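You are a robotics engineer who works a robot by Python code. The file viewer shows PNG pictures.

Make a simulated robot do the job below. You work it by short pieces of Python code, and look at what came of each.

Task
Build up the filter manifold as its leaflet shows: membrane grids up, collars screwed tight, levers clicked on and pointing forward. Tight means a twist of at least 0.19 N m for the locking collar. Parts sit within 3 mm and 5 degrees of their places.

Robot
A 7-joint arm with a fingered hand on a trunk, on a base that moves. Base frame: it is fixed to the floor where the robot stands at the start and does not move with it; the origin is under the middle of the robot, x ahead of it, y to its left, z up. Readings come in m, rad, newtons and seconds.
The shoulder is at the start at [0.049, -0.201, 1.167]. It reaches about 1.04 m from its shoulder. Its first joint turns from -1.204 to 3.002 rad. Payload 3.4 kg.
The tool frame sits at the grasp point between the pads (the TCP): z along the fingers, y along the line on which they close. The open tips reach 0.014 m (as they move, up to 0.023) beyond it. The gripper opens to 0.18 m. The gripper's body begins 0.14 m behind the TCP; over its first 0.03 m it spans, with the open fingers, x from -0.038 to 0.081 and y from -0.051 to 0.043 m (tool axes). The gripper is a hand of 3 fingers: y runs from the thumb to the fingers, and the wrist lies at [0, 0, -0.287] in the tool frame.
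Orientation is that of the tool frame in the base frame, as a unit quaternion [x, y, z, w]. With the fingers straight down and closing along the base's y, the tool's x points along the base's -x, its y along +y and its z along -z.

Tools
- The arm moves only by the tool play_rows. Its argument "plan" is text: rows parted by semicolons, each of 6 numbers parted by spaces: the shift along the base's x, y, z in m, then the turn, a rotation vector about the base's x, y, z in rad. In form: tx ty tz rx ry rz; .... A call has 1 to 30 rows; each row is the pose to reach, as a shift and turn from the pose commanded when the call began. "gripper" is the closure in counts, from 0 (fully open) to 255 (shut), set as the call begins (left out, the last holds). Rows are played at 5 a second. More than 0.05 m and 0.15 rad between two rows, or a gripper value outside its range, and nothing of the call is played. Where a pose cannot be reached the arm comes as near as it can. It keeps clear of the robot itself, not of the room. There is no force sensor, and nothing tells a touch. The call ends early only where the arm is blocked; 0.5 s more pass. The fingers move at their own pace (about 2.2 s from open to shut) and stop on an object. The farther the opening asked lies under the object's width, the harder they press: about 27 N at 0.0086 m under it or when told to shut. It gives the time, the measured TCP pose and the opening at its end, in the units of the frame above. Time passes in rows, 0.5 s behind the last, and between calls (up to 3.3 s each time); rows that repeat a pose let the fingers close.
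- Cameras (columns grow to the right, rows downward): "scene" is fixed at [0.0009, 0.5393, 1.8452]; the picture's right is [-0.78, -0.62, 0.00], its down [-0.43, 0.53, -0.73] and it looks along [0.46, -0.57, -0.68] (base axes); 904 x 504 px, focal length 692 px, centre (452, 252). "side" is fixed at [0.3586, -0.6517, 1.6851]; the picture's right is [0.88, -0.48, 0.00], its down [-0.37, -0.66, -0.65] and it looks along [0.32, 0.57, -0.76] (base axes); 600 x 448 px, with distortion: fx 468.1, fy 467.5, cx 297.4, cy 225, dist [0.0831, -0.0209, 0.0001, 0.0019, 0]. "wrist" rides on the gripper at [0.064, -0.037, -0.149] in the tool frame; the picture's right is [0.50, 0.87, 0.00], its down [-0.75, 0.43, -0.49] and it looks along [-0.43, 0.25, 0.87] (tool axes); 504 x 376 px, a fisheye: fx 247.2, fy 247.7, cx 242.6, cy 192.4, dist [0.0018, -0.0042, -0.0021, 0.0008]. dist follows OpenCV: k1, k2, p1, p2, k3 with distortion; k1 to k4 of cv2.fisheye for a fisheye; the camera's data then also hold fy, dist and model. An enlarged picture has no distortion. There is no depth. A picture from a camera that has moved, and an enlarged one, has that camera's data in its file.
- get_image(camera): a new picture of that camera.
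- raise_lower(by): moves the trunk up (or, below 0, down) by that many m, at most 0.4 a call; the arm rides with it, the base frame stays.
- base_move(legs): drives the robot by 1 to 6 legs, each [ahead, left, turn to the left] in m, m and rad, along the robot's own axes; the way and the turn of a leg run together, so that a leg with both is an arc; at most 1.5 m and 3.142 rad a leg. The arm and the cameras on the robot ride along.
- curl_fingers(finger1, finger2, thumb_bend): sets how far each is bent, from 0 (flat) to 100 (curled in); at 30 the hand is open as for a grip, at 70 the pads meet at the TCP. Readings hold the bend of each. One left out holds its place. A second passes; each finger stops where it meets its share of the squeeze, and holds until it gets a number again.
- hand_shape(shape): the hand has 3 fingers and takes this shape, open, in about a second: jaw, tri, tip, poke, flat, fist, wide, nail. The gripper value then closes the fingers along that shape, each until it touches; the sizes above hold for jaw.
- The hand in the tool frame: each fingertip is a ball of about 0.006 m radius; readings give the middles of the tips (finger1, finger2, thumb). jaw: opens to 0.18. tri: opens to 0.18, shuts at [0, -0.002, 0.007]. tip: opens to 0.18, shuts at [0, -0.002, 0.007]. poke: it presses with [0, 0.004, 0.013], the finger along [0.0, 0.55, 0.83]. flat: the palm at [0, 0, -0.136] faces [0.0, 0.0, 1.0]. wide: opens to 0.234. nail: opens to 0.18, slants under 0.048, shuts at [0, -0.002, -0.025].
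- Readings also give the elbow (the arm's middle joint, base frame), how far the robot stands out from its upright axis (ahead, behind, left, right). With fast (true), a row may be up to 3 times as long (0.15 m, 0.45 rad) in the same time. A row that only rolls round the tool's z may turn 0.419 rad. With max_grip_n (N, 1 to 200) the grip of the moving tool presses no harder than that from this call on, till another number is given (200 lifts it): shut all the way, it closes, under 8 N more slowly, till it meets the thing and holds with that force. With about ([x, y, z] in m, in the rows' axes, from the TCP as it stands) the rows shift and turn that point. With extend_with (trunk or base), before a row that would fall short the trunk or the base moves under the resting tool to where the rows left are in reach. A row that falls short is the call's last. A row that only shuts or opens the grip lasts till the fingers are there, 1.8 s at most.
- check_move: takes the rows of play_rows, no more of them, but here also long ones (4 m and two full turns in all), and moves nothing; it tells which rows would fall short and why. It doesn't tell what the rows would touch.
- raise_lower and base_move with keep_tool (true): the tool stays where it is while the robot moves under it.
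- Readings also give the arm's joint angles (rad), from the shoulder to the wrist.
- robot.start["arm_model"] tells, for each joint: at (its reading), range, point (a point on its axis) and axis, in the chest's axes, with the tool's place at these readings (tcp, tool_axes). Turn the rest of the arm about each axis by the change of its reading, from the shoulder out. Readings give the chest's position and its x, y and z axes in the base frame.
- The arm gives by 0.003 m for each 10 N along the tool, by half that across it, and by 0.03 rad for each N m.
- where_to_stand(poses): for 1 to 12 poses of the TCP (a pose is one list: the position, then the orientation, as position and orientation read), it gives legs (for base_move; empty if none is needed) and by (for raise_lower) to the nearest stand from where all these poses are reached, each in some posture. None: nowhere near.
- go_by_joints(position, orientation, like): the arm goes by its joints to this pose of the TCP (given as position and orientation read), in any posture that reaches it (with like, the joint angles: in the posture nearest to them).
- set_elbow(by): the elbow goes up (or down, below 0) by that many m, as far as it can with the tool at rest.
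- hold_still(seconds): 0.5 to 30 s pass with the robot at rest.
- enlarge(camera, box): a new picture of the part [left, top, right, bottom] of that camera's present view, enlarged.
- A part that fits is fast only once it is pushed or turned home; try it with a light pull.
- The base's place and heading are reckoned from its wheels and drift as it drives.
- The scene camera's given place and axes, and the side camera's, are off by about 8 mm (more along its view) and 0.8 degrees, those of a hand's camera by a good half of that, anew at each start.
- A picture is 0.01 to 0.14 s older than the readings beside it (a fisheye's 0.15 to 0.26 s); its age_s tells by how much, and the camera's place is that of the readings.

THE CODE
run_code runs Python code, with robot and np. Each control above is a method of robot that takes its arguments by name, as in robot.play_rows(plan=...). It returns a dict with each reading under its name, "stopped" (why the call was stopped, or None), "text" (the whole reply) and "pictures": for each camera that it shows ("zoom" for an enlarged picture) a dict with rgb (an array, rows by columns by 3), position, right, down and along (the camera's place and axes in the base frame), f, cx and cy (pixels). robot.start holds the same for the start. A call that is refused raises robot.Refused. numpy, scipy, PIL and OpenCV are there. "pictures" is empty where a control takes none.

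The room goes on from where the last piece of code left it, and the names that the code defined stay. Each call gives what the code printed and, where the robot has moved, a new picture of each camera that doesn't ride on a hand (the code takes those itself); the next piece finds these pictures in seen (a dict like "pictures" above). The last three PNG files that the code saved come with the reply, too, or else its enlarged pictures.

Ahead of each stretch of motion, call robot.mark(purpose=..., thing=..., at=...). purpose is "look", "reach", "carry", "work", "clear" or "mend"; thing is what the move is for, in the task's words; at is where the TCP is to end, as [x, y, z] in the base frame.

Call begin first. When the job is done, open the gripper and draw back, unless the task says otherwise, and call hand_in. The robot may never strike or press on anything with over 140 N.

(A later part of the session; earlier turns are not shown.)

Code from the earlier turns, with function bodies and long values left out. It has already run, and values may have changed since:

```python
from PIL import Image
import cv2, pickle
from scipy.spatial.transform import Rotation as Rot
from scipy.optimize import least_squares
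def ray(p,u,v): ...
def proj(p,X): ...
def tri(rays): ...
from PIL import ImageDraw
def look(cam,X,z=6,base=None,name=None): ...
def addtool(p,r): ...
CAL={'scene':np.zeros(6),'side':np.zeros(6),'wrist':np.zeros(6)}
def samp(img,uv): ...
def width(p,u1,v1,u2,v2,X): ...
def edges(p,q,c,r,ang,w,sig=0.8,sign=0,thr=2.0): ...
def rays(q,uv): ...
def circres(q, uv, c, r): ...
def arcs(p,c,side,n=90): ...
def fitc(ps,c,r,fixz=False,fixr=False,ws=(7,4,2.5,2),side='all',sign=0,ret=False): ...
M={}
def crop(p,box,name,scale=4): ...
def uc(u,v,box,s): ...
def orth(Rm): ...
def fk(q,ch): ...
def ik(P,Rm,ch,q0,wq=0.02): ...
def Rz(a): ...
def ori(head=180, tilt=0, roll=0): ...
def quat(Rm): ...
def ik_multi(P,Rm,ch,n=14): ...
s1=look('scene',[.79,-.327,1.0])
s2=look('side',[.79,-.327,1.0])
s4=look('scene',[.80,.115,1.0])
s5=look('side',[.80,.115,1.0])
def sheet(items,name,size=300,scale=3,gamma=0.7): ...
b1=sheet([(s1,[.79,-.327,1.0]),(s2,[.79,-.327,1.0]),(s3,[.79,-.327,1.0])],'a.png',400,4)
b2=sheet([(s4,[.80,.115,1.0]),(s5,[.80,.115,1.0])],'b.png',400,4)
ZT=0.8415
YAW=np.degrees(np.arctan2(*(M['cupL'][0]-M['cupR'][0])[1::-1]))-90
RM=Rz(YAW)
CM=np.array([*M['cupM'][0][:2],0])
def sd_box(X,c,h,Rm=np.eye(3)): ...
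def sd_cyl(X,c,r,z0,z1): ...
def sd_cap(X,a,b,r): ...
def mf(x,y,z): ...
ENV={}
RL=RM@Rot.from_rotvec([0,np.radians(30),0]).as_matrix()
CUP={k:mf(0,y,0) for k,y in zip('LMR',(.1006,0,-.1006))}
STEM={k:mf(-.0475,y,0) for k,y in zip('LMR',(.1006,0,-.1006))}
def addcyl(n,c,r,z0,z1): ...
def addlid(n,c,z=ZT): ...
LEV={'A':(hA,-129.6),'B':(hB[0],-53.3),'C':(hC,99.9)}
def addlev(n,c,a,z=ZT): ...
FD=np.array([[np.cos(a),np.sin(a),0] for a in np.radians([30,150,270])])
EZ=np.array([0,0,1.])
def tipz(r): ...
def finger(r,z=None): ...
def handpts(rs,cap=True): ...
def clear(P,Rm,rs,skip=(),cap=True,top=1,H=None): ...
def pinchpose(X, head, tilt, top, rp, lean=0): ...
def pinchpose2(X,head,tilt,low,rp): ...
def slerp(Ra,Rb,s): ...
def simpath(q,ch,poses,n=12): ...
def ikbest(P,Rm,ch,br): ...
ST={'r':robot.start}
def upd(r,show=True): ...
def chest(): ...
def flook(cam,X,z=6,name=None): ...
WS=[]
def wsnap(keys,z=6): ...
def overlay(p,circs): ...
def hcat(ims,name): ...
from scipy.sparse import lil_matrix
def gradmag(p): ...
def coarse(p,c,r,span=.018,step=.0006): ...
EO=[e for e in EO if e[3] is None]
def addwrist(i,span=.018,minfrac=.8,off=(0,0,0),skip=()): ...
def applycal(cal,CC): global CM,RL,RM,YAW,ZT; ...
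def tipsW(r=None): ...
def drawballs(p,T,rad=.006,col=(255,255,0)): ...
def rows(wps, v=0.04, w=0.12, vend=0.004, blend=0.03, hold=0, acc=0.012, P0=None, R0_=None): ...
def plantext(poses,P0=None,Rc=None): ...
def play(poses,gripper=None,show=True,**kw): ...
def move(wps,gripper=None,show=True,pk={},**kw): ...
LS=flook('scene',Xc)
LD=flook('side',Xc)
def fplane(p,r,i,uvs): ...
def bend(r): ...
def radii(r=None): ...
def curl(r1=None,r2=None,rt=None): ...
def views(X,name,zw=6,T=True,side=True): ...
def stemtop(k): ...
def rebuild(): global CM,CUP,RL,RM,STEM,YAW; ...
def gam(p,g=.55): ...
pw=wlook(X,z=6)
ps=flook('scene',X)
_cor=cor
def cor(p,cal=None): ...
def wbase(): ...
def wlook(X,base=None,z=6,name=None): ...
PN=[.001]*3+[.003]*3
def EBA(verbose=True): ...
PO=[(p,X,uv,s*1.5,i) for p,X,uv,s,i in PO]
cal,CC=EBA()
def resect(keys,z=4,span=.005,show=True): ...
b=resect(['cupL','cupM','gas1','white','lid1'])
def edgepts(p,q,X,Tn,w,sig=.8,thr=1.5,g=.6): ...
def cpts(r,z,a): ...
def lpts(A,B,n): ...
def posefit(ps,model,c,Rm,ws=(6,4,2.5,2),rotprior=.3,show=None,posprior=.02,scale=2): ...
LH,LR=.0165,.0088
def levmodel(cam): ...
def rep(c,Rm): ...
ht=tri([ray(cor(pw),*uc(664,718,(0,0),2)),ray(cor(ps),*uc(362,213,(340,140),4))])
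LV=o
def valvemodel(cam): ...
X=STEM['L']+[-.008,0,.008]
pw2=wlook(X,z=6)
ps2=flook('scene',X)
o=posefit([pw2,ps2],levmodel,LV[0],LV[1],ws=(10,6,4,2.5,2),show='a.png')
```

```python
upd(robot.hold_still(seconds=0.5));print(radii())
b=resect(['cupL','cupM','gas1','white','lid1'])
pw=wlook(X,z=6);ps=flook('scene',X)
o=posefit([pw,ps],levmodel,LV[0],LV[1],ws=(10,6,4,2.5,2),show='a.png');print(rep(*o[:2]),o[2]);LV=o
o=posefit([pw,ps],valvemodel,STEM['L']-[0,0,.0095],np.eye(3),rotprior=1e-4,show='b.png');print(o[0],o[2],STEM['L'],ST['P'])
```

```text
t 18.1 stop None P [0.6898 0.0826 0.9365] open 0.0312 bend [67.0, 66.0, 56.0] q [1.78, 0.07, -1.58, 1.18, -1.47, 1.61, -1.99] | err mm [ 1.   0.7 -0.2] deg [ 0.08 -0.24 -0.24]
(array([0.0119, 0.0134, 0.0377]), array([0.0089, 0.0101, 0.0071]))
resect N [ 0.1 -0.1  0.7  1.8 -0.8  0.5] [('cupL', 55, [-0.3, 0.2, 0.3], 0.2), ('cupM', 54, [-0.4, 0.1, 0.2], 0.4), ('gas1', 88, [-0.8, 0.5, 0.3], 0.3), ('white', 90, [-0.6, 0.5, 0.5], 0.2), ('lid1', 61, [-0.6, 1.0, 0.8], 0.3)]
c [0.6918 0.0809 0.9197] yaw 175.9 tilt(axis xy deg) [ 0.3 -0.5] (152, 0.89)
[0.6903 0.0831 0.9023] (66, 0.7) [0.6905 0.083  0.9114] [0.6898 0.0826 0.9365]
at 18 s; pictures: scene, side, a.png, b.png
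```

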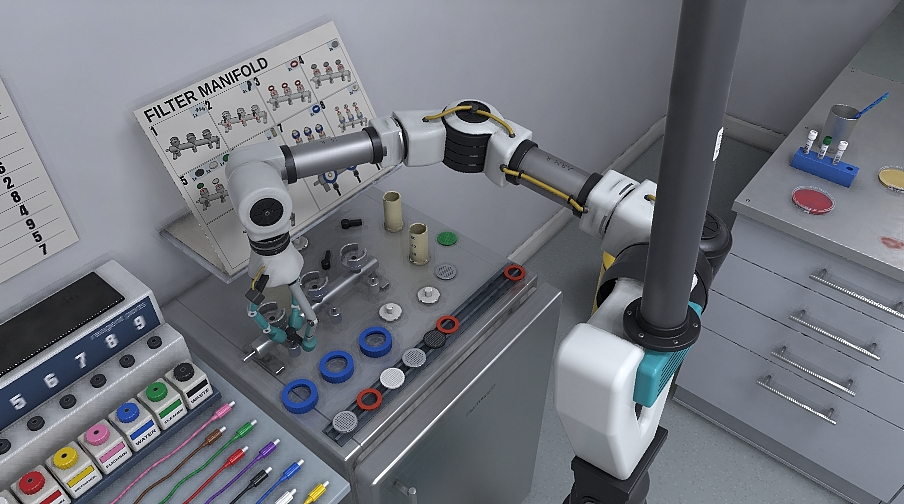

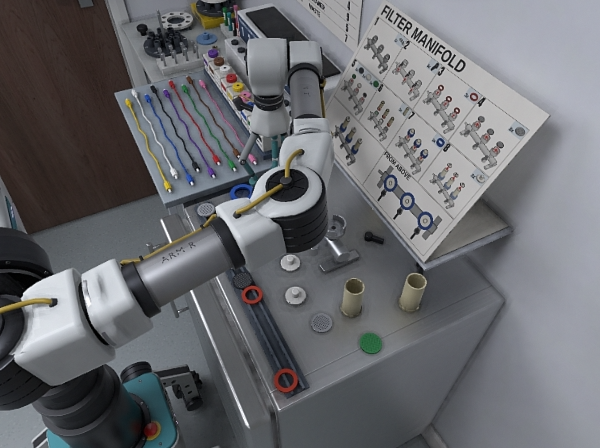

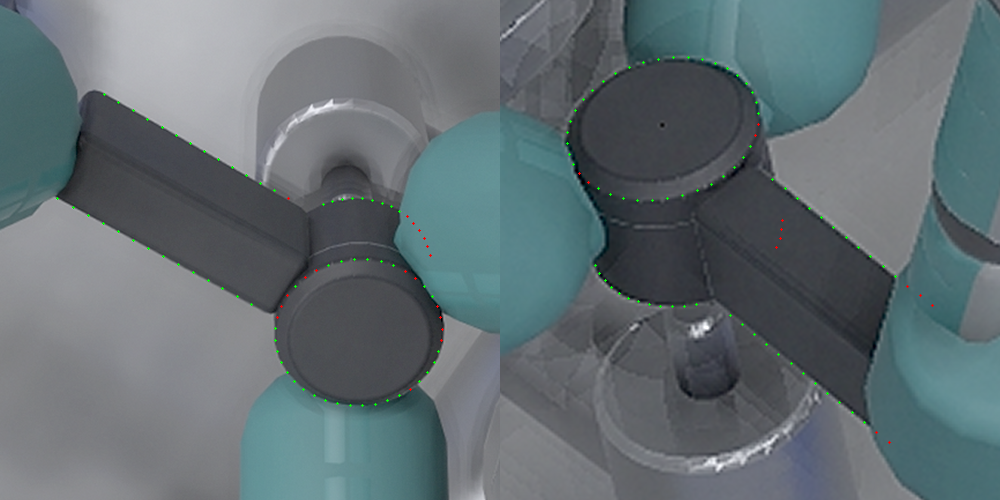

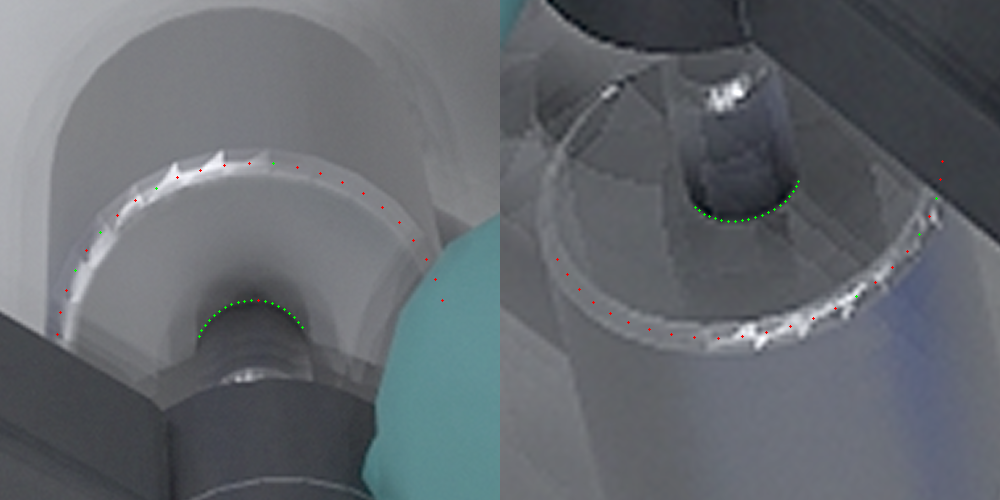

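```python
def keepview(b):
    i=len(WS);WS.append({'base':b})
    for k,p,e,_ in b['grp']['obs']: EO.append((k,p,e,i))
keepview(b)
def objpose(c,Rm,c2,R2):
    D=R2@Rm.T;return np.array(c2)+D@(ST['cP']-c),D@ST['cR']
ZV=0.9023
tgt=np.array([.6904,.0830,ZV]);Rt=Rz(180+YAW)
r=move([objpose(LV[0],LV[1],tgt+[0,0,.0115],Rt)],v=.004,vend=.002,acc=.004,hold=2)
def measlev(c,Rm,keys,show='a.png',ws=(10,6,4,2.5,2),side=False):
    b=resect(keys) if keys else None;X=c+Rm@[.01,0,.008];pp=[wlook(X,z=6),flook('scene',X)]+([flook('side',X)] if side else [])
    o=posefit(pp,levmodel,c,Rm,ws=ws,show=show);print(rep(*o[:2]),o[2]);return o
LV=measlev(tgt+[0,0,.0115],Rt,['cupL','cupM','gas1','white','lid1'])
```

```text
t 19.2 stop None P [0.6874 0.085  0.9308] open 0.0312 bend [67.0, 66.0, 56.0] q [1.78, 0.06, -1.59, 1.18, -1.48, 1.6, -2.03] | err mm [ 0.1  1.  -0. ] deg [ 0.26 -0.07  0.07]
resect N [ 0.5 -1.3 -0.7  2.9  1.8 -5.2] [('cupL', 67, [0.6, -1.0, -0.7], 0.3), ('cupM', 40, [0.9, -0.6, -0.3], 0.4), ('gas1', 90, [-0.0, -1.9, -0.2], 0.3), ('white', 90, [0.3, -2.0, -0.4], 0.3), ('lid1', 47, [1.1, -1.5, -0.7], 0.2)]
c [0.6904 0.0825 0.9129] yaw 177.8 tilt(axis xy deg) [ 0.4 -0.2] (150, 0.83)
at 19 s; pictures: scene, side, a.png
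```

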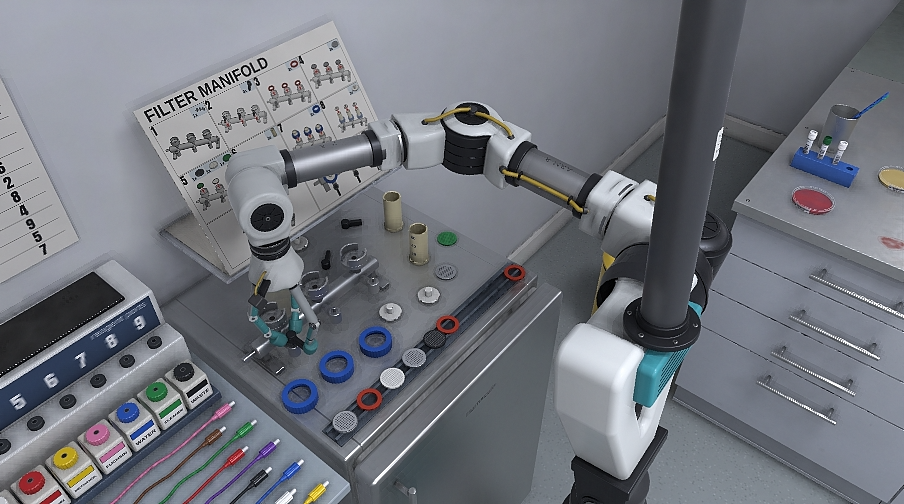

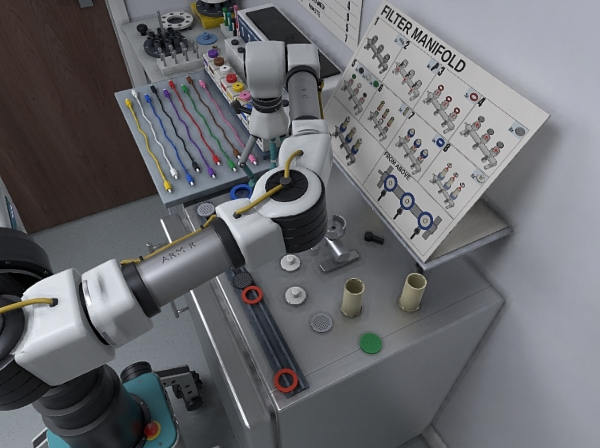

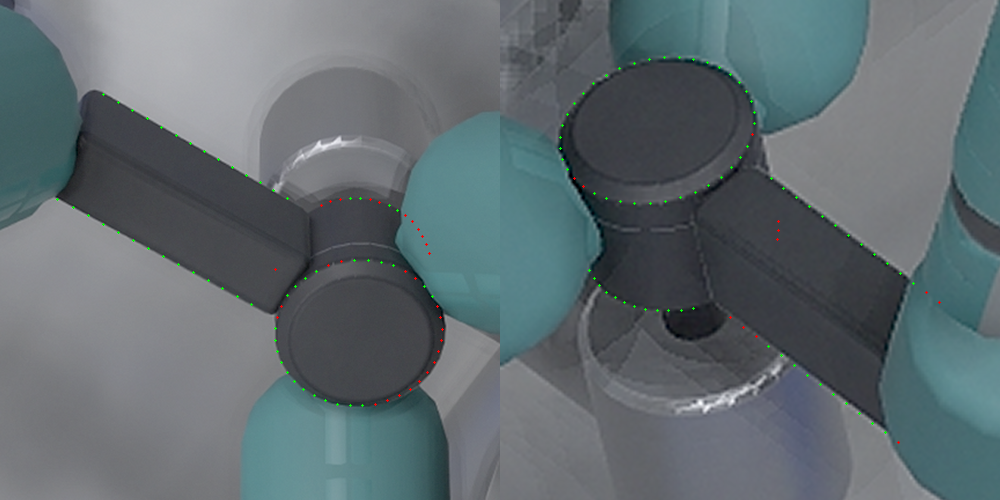

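```python
keepview(wbase())
robot.mark(purpose='work',thing='lever',at=[.6874,.0845,.917])
P1,R1_=objpose(LV[0],Rt,tgt+[0,0,.0104],Rt)
r=move([(P1,R1_),(P1-[0,0,.0104+.002],R1_)],v=.003,vend=.0015,acc=.001,hold=2,blend=0);print(radii())
LV=measlev(tgt+[0,0,.001],Rt,['cupL','cupM','gas1','white','lid1'],ws=(14,10,6,4,2.5,2))
V=views(tgt+[0,0,.008],'b.png',5,side=False)
```

```text
t 21.1 stop None P [0.6875 0.0851 0.9205] open 0.0311 bend [67.0, 66.0, 56.0] q [1.76, 0.06, -1.6, 1.18, -1.49, 1.59, -2.02] | err mm [0.2 0.6 2.3] deg [ 0.43  0.09 -0.09]
(array([0.0119, 0.0134, 0.0377]), array([0.0089, 0.0101, 0.0071]))
resect N [-0.5 -0.3 -0.2  2.4 -2.3 -1.6] [('cupL', 61, [0.5, -0.3, -0.8], 0.3), ('cupM', 39, [0.1, 0.5, -0.1], 0.5), ('gas1', 88, [-0.3, -0.1, 0.2], 0.3), ('white', 90, [-0.1, 0.0, 0.3], 0.3), ('lid1', 43, [-0.4, 3.2, 2.5], 1.0)]
c [0.69   0.0833 0.9025] yaw 178.0 tilt(axis xy deg) [0.1 0.1] (140, 0.84)
at 21 s; pictures: scene, side, a.png, b.png
```

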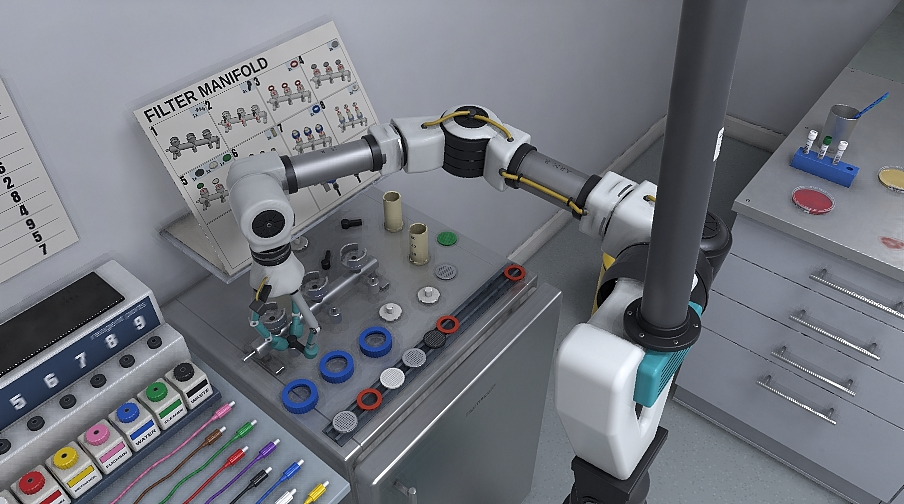

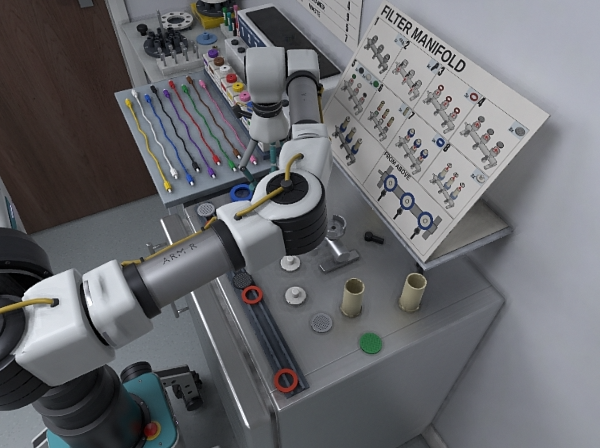

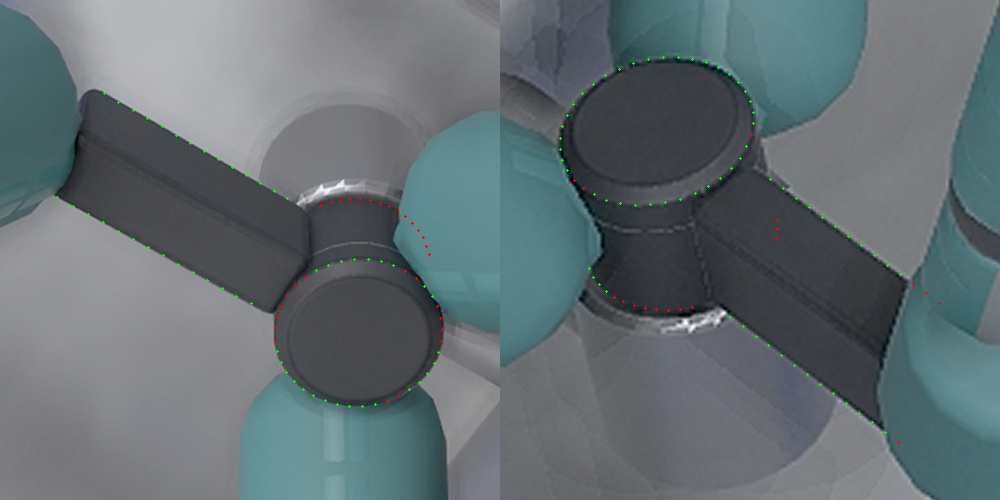

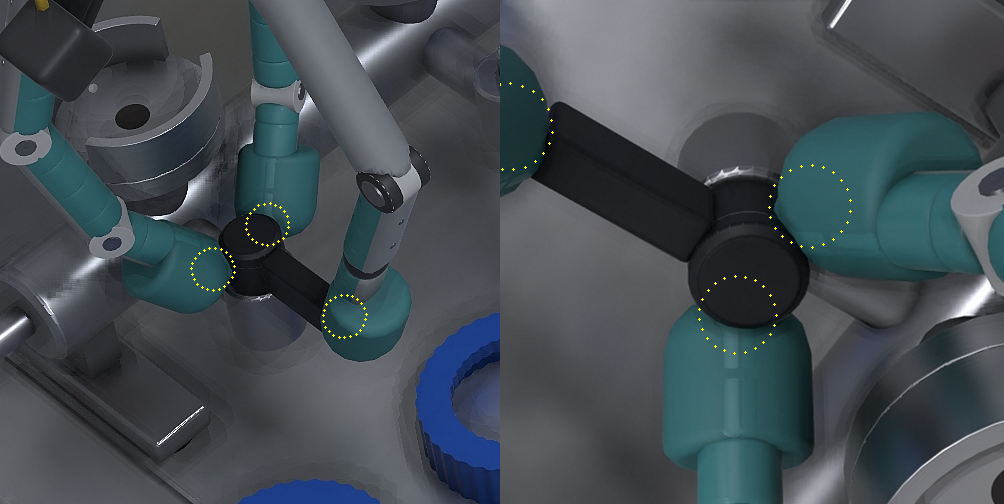

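```python
Pseat=ST['cP']+[0,0,.0022];Rh=ST['cR']
r=play([(Pseat-[0,0,d],Rh) for d in (.0035,.0047,.0047,.002,0,-.001,-.002,-.002,-.002)]);print(radii())
LV=measlev(tgt+[0,0,.001],Rt,['cupL','cupM','gas1','white'],ws=(14,10,6,4,2.5,2))
```

```text
t 23.8 stop None P [0.6866 0.0846 0.9225] open 0.0311 bend [67.0, 66.0, 56.0] q [1.77, 0.06, -1.59, 1.19, -1.49, 1.59, -2.02] | err mm [-0.7  0.1  0.1] deg [ 0.43  0.09 -0.09]
(array([0.0119, 0.0143, 0.0377]), array([0.0089, 0.01  , 0.0071]))
resect N [ 2.1 -0.3 -1.9  1.3 -0.2 -0.2] [('cupL', 36, [-2.1, -1.1, 0.0], 1.3), ('cupM', 41, [-1.7, -1.1, -1.2], 0.6), ('gas1', 88, [-1.5, -2.0, -1.7], 0.3), ('white', 90, [-1.5, -2.0, -1.7], 0.2)]
c [0.6916 0.0819 0.9025] yaw 178.1 tilt(axis xy deg) [-0.2 -1.6] (142, 0.78)
at 24 s; pictures: scene, side, a.png
```

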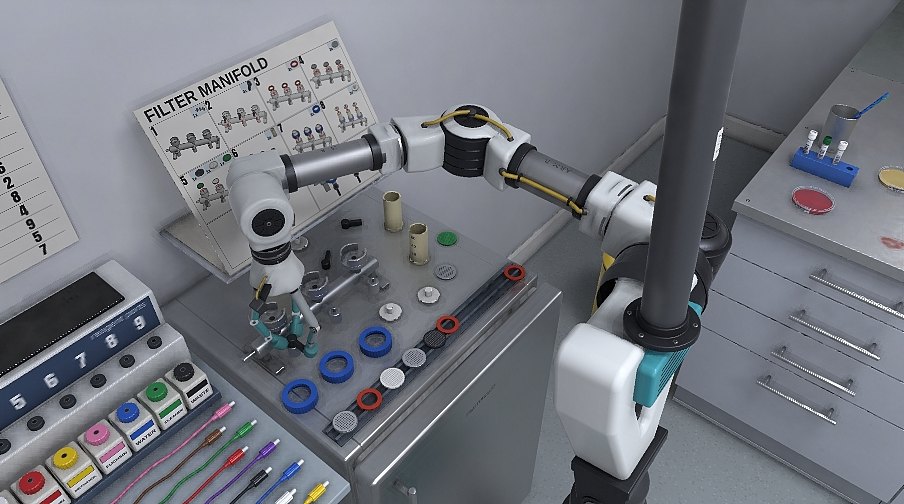

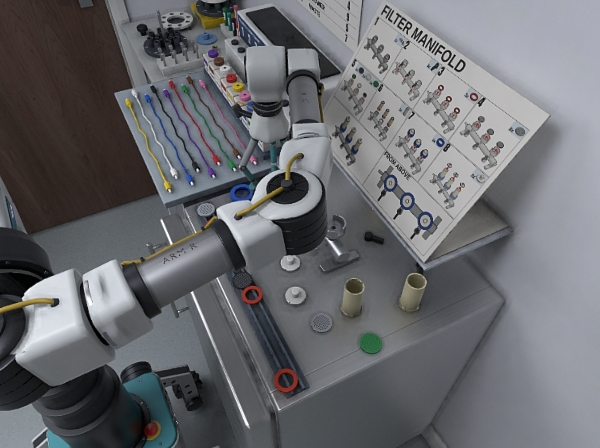

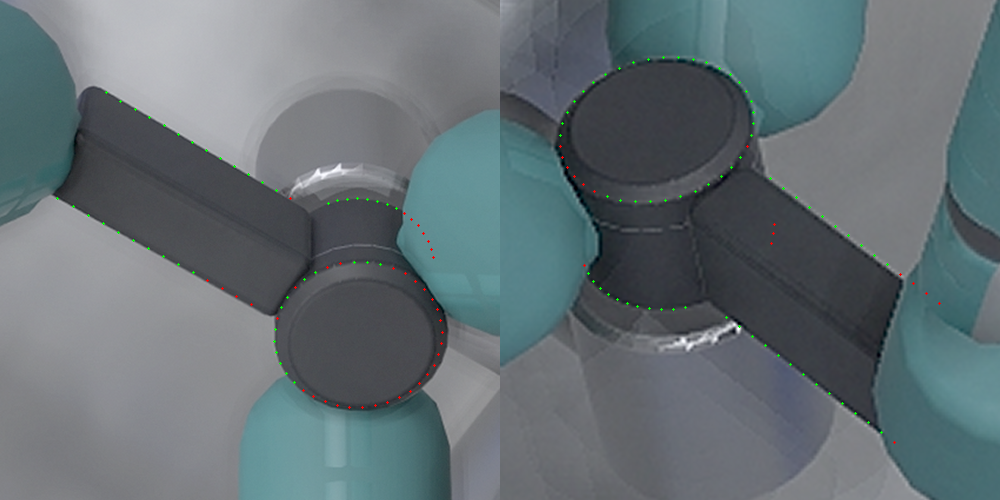

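```python
robot.mark(purpose='mend',thing='lever',at=Pseat.tolist())
zs=[.006,.011,.015,.015,.012,.009,.006,.003,0,-.003,-.0055,-.0075,-.0075,-.0075]
r=play([(Pseat+[0,0,d],Rh) for d in zs]);print(radii())
LV=measlev(tgt+[0,0,.0],Rt,['cupL','cupM','gas1','white'],ws=(14,10,6,4,2.5,2))
V=views(tgt+[0,0,.008],'b.png',5,side=False)
```

```text
t 26.7 stop None P [0.6868 0.0848 0.9174] open 0.0309 bend [67.0, 67.0, 56.0] q [1.76, 0.06, -1.6, 1.18, -1.49, 1.59, -2.03] | err mm [-0.5  0.3  4.5] deg [ 0.43  0.09 -0.09]
(array([0.0119, 0.0134, 0.0369]), array([0.0089, 0.0091, 0.0074]))
resect N [ 1.2 -0.7  0.6  2.4 -2.9  0.4] [('cupL', 60, [-1.1, -1.2, 0.0], 0.4), ('cupM', 36, [-1.5, -0.8, 0.6], 0.4), ('gas1', 89, [-1.8, -0.6, 1.0], 0.3), ('white', 89, [-1.9, -0.5, 0.9], 0.2)]
c [0.6901 0.083  0.902 ] yaw 177.6 tilt(axis xy deg) [0.6 0.2] (144, 0.81)
at 27 s; pictures: scene, side, a.png, b.png
```

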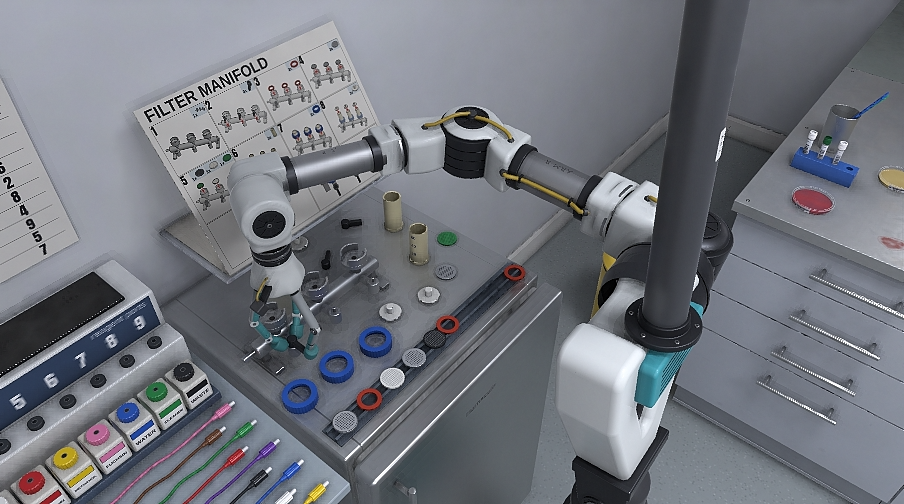

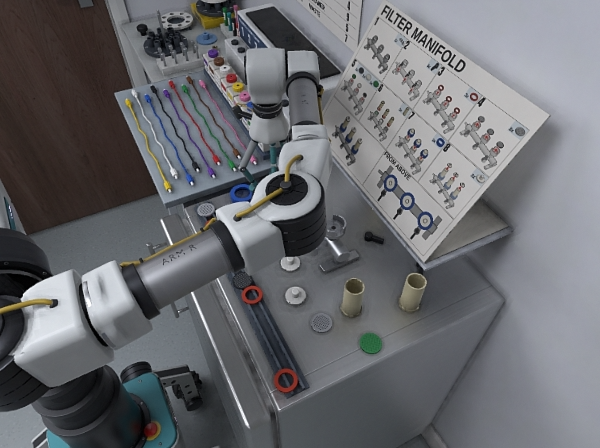

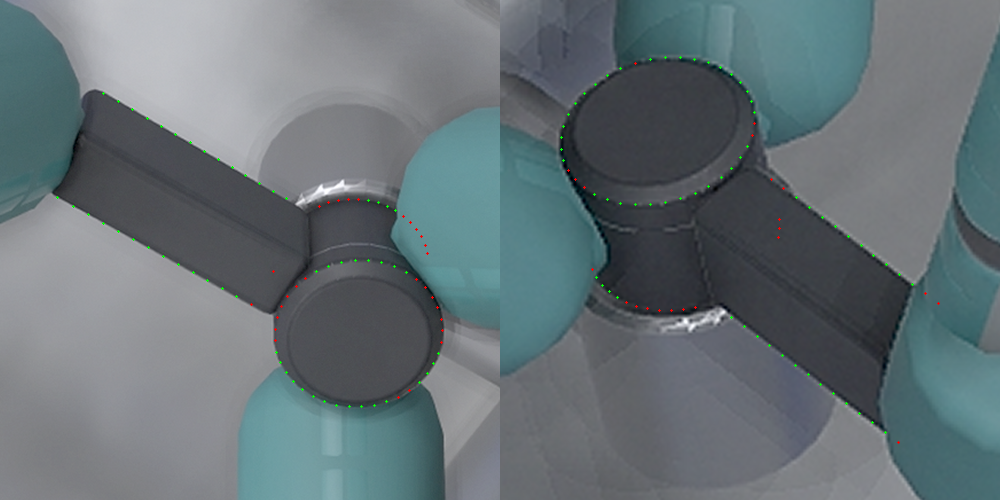

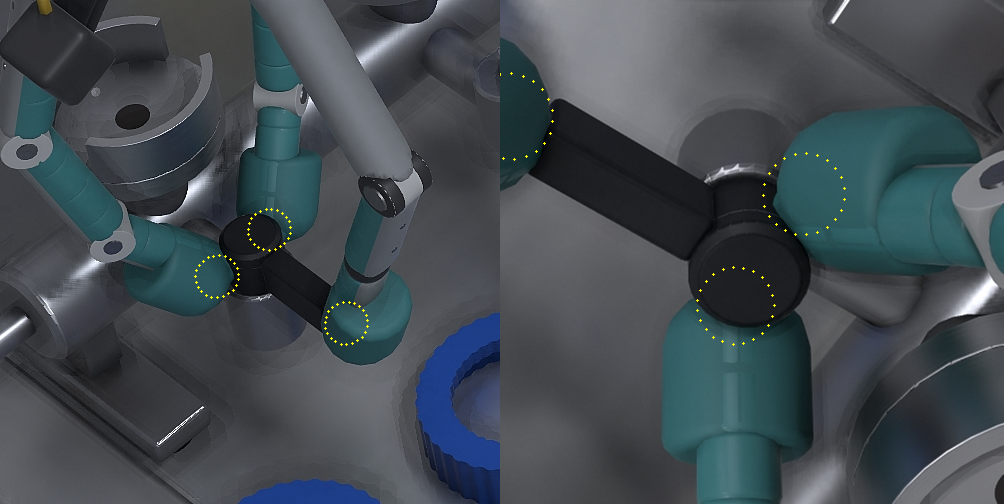

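```python
robot.mark(purpose='work',thing='lever',at=Pseat.tolist())
r=play([(Pseat+[0,0,d],Rh) for d in (-.005,-.003,-.0015,0,0,0)]);print(radii())
LV=measlev(tgt+[0,0,.0],Rt,['cupL','cupM','gas1','white'],ws=(14,10,6,4,2.5,2))
V=views(tgt+[0,0,.008],'b.png',5,side=False)
```

```text
t 28.0 stop None P [0.6884 0.0854 0.9195] open 0.031 bend [67.0, 66.0, 56.0] q [1.76, 0.06, -1.59, 1.19, -1.49, 1.59, -2.02] | err mm [ 1.1  0.9 -0.9] deg [ 0.43  0.09 -0.09]
(array([0.0119, 0.0134, 0.0369]), array([0.0089, 0.0091, 0.0074]))
resect N [ 0.  -1.2 -0.4  4.1 -0.6  1.5] [('cupL', 62, [0.6, -1.1, -0.6], 0.4), ('cupM', 36, [-0.1, -0.2, -0.0], 0.5), ('gas1', 88, [-0.2, -0.3, -0.2], 0.3), ('white', 90, [-0.1, -0.3, -0.3], 0.2)]
c [0.6901 0.083  0.902 ] yaw 177.6 tilt(axis xy deg) [0.6 0.2] (147, 0.82)
at 28 s; pictures: scene, side, a.png, b.png
```

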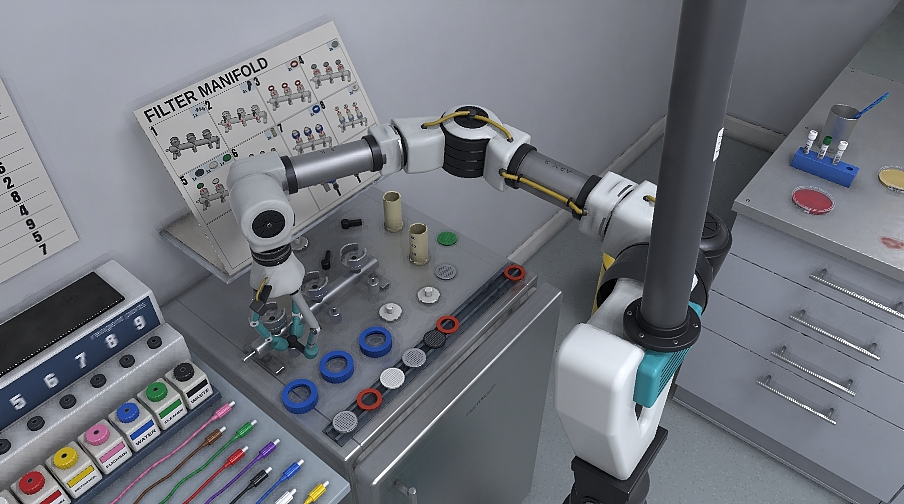

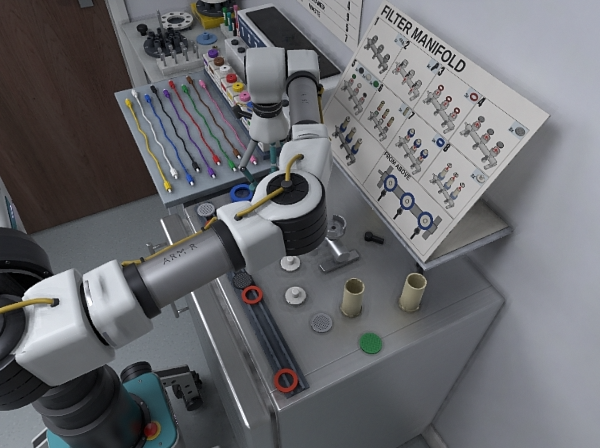

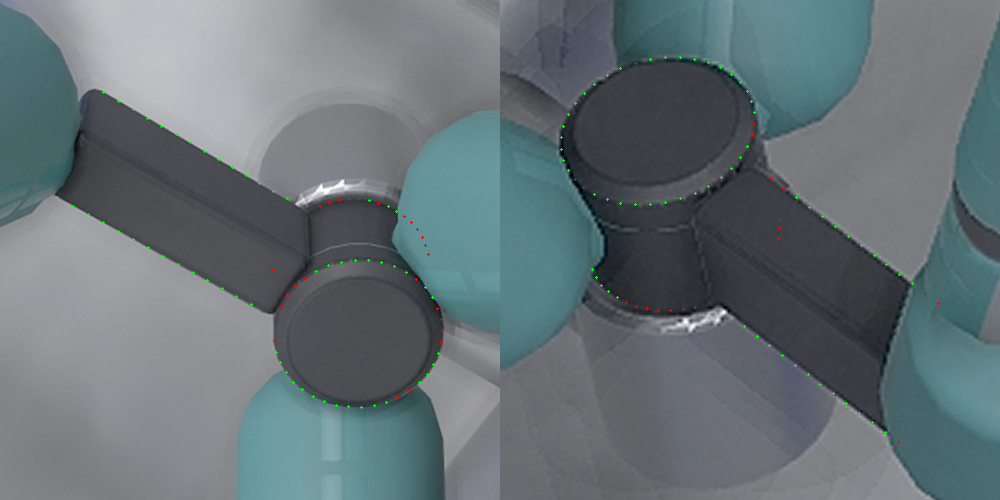

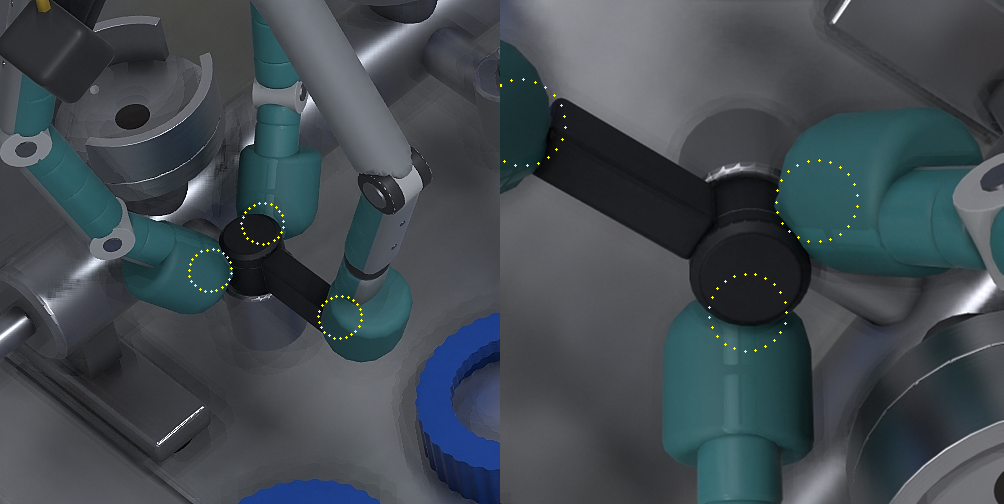

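```python
r=play([(Pseat+[0,0,d],Rh) for d in (.001,.002,.002,.002)]);print(radii())
LV=measlev(tgt+[0,0,.0],Rt,['cupL','cupM','gas1','white'],ws=(14,10,6,4,2.5,2))
```

```text
t 28.9 stop None P [0.6886 0.0854 0.92  ] open 0.0308 bend [67.0, 66.0, 56.0] q [1.76, 0.06, -1.59, 1.19, -1.49, 1.59, -2.02] | err mm [ 1.3  0.9 -2.4] deg [ 0.26  0.09 -0.09]
(array([0.0119, 0.0128, 0.0369]), array([0.0089, 0.0103, 0.0074]))
resect N [-0.1 -1.2 -0.3  4.2 -0.4  1. ] [('cupL', 63, [0.6, -0.9, -0.5], 0.3), ('cupM', 40, [0.0, -0.1, -0.1], 0.5), ('gas1', 88, [-0.1, -0.2, -0.2], 0.3), ('white', 90, [-0.0, -0.3, -0.2], 0.2)]
c [0.6902 0.083  0.902 ] yaw 177.8 tilt(axis xy deg) [0.2 0.1] (141, 0.87)
at 29 s; pictures: scene, side, a.png
```

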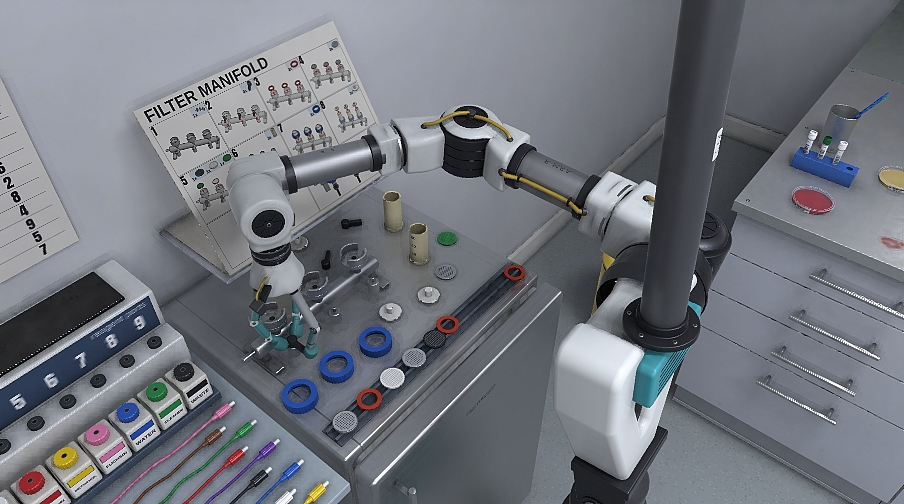

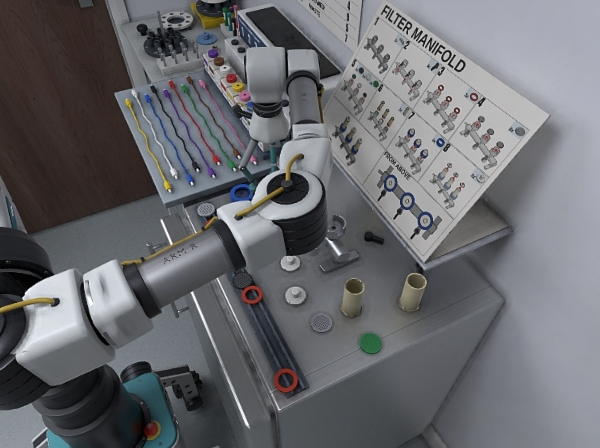

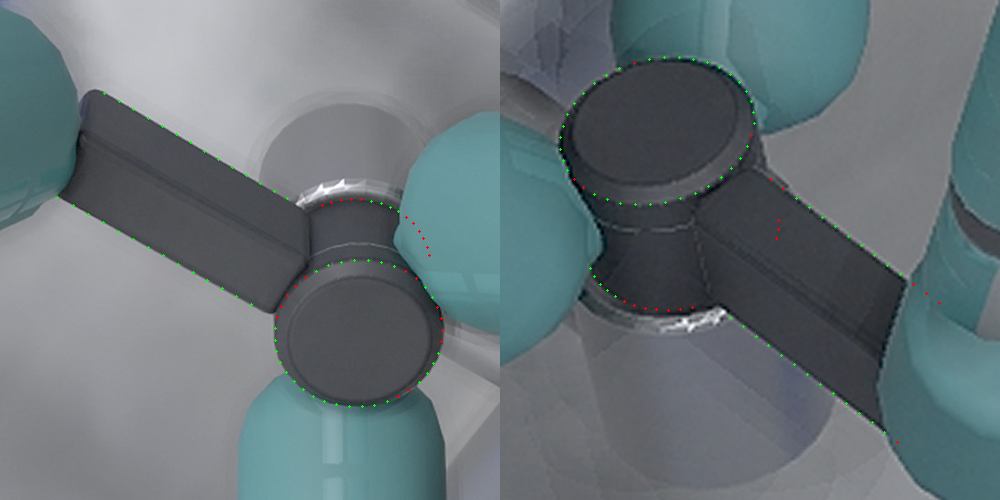

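```python
FT=np.array([[.0067,.007,.054,-.071,.036,-.020],[.0225,.007,.0635,-.0727,.0508,-.023],[.039,.0065,.0708,-.0766,.0622,-.026],[.07,.007,.077,-.079,.080,-.028],[.096,.007,.078,-.079,.094,-.030]])
FCURL=[(-.01,-.01),(.05,-.07),(.025,-.025)]
def finger(r,z=None):
    b=np.array([.038,-.136])
    if r=='curl': return b,np.array(FCURL[1]),np.array(FCURL[2]),np.array(FCURL[0])
    v=[np.interp(r,FT[:,0],FT[:,j]) for j in range(1,6)];return b,np.array(v[1:3]),np.array(v[3:5]),np.array([r,v[0]])
def tipz(r): return .007
def handpts(rs,cap=False):
    P=[];R=[];N=[]
    for i,r in enumerate(rs):
        b,k,d,t=finger(r)
        for A,B,n,rad,nm in ((b,k,9,.008,'a'),(k,d,7,.0075,'b'),(d,t,6,.006,'c')):
            for s in np.linspace(0,1,n): v=A+(B-A)*s;P.append(FD[i]*v[0]+EZ*v[1]);R.append(rad);N.append('f%d%s'%(i,nm))
        if cap:
            e=(t-d)/np.linalg.norm(t-d);o=np.array([e[1],-e[0]])
            for s in (-.012,-.005): v=t+e*s+o*.006;P.append(FD[i]*v[0]+EZ*v[1]);R.append(.0115);N.append('cap%d'%i)
    for z,rc,rf in ((-.146,.037,.029),(-.158,.037,.029),(-.175,.031,.027),(-.19,.025,.025)):
        for i in range(3):
            for a,rr in ((0,rc),(25,(rc+rf)/2),(-25,(rc+rf)/2),(60,rf)): P.append(Rz(a)@FD[i]*rr+EZ*z);R.append(.011);N.append('palm')
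    P.append(EZ*-.156);R.append(.02);N.append('palm')
    for z,r in ((-.2,.034),(-.22,.035),(-.25,.045),(-.287,.055)): P.append(EZ*z);R.append(r);N.append('wrist')
    for r,z,rad in ((.05,-.165,.008),(.062,-.165,.008),(.076,-.160,.013),(.08,-.172,.013),(.06,-.185,.005)): P.append(-FD[1]*r+EZ*z);R.append(rad);N.append('cam')
    return np.array(P),np.array(R),N
def clear(P,Rm,rs=None,skip=(),cap=False,top=1,H=None):
    p,r,N=H or handpts(rs,cap);X=p@Rm.T+P;out=[]
    for k,f in ENV.items():
        if k in skip: continue
        d=f(X)-r
        if k=='table': d=d+np.array([.02 if n.startswith('cap') else .006 if n.endswith('c') else 0 for n in N])
        i=np.argmin(d);out.append((round(float(d[i]),4),k,N[i]))
    return sorted(out)[:top]
DZ=ZT-.8415
def buildenv():
    ENV.clear()
    ENV['table']=lambda X:sd_box(X,mf(0,-.07,ZT-.3),np.array([.32,.32,.3]),RM)
    ENV['shelf']=lambda X:sd_box(X,mf(.061+.1,-.091,ZT+.157),np.array([.1,.221,.0045]),RM)
    ENV['leaflet']=lambda X:sd_box(X,mf(.066+.075+.02*.866,-.091,ZT+.167+.13-.01),np.array([.02,.213,.152]),RL)
    ENV['wall']=lambda X:.25-((X-CM)@RM)[...,0]
    ENV['tube']=lambda X:sd_cap(X,mf(0,-.135,ZT+.039),mf(0,.15,ZT+.039),.016)
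    for s in (-1,1): ENV['foot%d'%s]=lambda X,s=s:sd_box(X,mf(0,s*.136,ZT+.0055),np.array([.046,.01,.006]),RM)
    for k in 'LMR':
        ENV['cup'+k]=lambda X,k=k:np.minimum(sd_cyl(X,CUP[k],.0255,CUP[k][2]-.024,CUP[k][2]),sd_cyl(X,CUP[k],.01,ZT+.04,ZT+.08))
        ENV['valve'+k]=lambda X,k=k:sd_cyl(X,STEM[k],.0105,ZT+.027,ZV)
    for k in ('fun1','fun2','fun3'): ENV[k]=lambda X,c=M[k][0]:np.minimum(sd_cyl(X,c,.019,ZT,ZT+.0825),sd_cyl(X,c,.0212,ZT,ZT+.006))
    for k in ('col1','col2','col3'): addcyl(k,M[k][0],.03,ZT,ZT+.018)
    for k in ('lid1','lid2','lid3'): addlid(k,M[k][0],ZT)
    for k in ('gas1','gas2','gas3','sup1','sup2','white','black','green','sup3'): addcyl(k,M[k][0],.0213,M[k][0][2]-.004,M[k][0][2])
    for k in 'AB': addlev('lev'+k,*LEV[k],ZT)
buildenv();addlev('levL',STEM['L'],180+YAW,ZV)
print(np.round(mf(.061,-.312,0),4),tri([ray(cor(s1),*uc(148,238,b1[0],4)),ray(cor(s2),*uc(615-400,192,b1[1],4))]),tri([ray(cor(s4),*uc(135,220,b2[0],4)),ray(cor(s5),*uc(652-400,212,b2[1],4))]),mf(.061,.13,0))
for k in 'AB':
    c,a=LEV[k];pp=[flook('scene',c)]+([flook('side',c)] if k=='B' else [])
    o=posefit(pp,levmodel,[c[0],c[1],ZT],Rz(a),rotprior=np.array([1e-4,1e-4,.2]),posprior=np.array([.01,.01,1e-4]),show='ab'['AB'.index(k)]+'.png');print(k,rep(*o[:2]),o[2]);LEV[k]=(o[0]+[0,0,LH],np.degrees(np.arctan2(o[1][1,0],o[1][0,0])))
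def pp3(X,head,tilt,idle,rp,below=True):
    roll={2:0,0:-120,1:120}[idle]+(0 if below else 180);Rm=ori(head,tilt,roll)
    loc=-FD[idle]*rp/2+EZ*.007;return np.array(X)-Rm@loc,Rm
for k,mode in (('A','hub'),('B','hub'),('B','len')):
    c,a=LEV[k];X=np.array([*c[:2],ZT+.009]);rp=.016;heads=range(140,290,5)
    if mode=='len': X=X+Rz(a)@[.0133,0,0];rp=.0315;heads=[(a-90)%360-10,(a-90)%360,(a-90)%360+10]
    for below in (True,False):
      for idle in range(3):
        rs=[rp+.005]*3;rs[idle]='curl' if below else .03;H=handpts(rs);best=[]
        for head in heads:
            for tilt in range(24,72,2):
                P,Rm=pp3(X,head,tilt,idle,rp,below);best.append((clear(P,Rm,skip=('lev'+k,),H=H)[0],round(head),tilt))
        best.sort(reverse=True);print(k,mode,below,idle,best[:2])
```

```text
[ 0.7842 -0.3327  0.    ] (array([ 0.7858, -0.3309,  1.0028]), [np.float64(0.0001821987964525744), np.float64(0.00018219879645271504)]) (array([0.8006, 0.1086, 1.0029]), [np.float64(0.0001604825803944666), np.float64(0.00016048258039455385)]) [0.7995 0.109  0.    ]
A c [ 0.8819 -0.2424  0.8495] yaw -129.7 tilt(axis xy deg) [-0.  0.] (88, 0.98)
B c [ 0.8252 -0.1256  0.8495] yaw -54.3 tilt(axis xy deg) [-0.  0.] (176, 0.86)
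A hub True 0 [((0.0008, 'shelf', 'palm'), 270, 44), ((0.0007, 'shelf', 'palm'), 265, 44)]
A hub True 1 [((-0.0046, 'shelf', 'cam'), 280, 42), ((-0.0046, 'shelf', 'cam'), 275, 42)]
A hub True 2 [((0.0008, 'shelf', 'palm'), 270, 44), ((0.0007, 'shelf', 'palm'), 265, 44)]
A hub False 0 [((0.0052, 'shelf', 'palm'), 275, 54), ((0.0043, 'table', 'f1b'), 275, 56)]
A hub False 1 [((0.0052, 'shelf', 'palm'), 275, 54), ((0.0043, 'table', 'f0b'), 275, 56)]
A hub False 2 [((0.0043, 'table', 'f0b'), 165, 56), ((0.0043, 'table', 'f0b'), 160, 56)]
B hub True 0 [((0.0011, 'shelf', 'palm'), 215, 34), ((0.0008, 'shelf', 'palm'), 210, 32)]
B hub True 1 [((0.0001, 'tube', 'f1a'), 210, 36), ((-0.0016, 'leaflet', 'cam'), 210, 34)]
B hub True 2 [((0.0011, 'shelf', 'palm'), 215, 34), ((0.0008, 'shelf', 'palm'), 210, 32)]
B hub False 0 [((0.0025, 'cupR', 'f1a'), 175, 38), ((0.0002, 'cupR', 'palm'), 175, 40)]
B hub False 1 [((0.0025, 'cupR', 'f2a'), 175, 38), ((0.0002, 'cupR', 'palm'), 175, 40)]
B hub False 2 [((0.0025, 'cupR', 'f0a'), 175, 38), ((0.0002, 'cupR', 'palm'), 175, 40)]
B len True 0 [((0.0011, 'foot-1', 'f0b'), 206, 32), ((-0.0001, 'shelf', 'palm'), 216, 34)]
B len True 1 [((-0.0023, 'foot-1', 'f1b'), 206, 36), ((-0.0028, 'cupR', 'f2a'), 226, 42)]
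B len True 2 [((0.0011, 'foot-1', 'f2b'), 206, 32), ((-0.0001, 'shelf', 'palm'), 216, 34)]
B len False 0 [((-0.0063, 'cupR', 'f2a'), 216, 44), ((-0.0073, 'tube', 'f2a'), 226, 46)]
B len False 1 [((-0.0063, 'cupR', 'f0a'), 216, 44), ((-0.0073, 'fun1', 'cam'), 226, 46)]
B len False 2 [((-0.0106, 'tube', 'f1a'), 206, 70), ((-0.0126, 'cupR', 'f1a'), 206, 50)]
at 29 s; pictures: a.png, b.png
```

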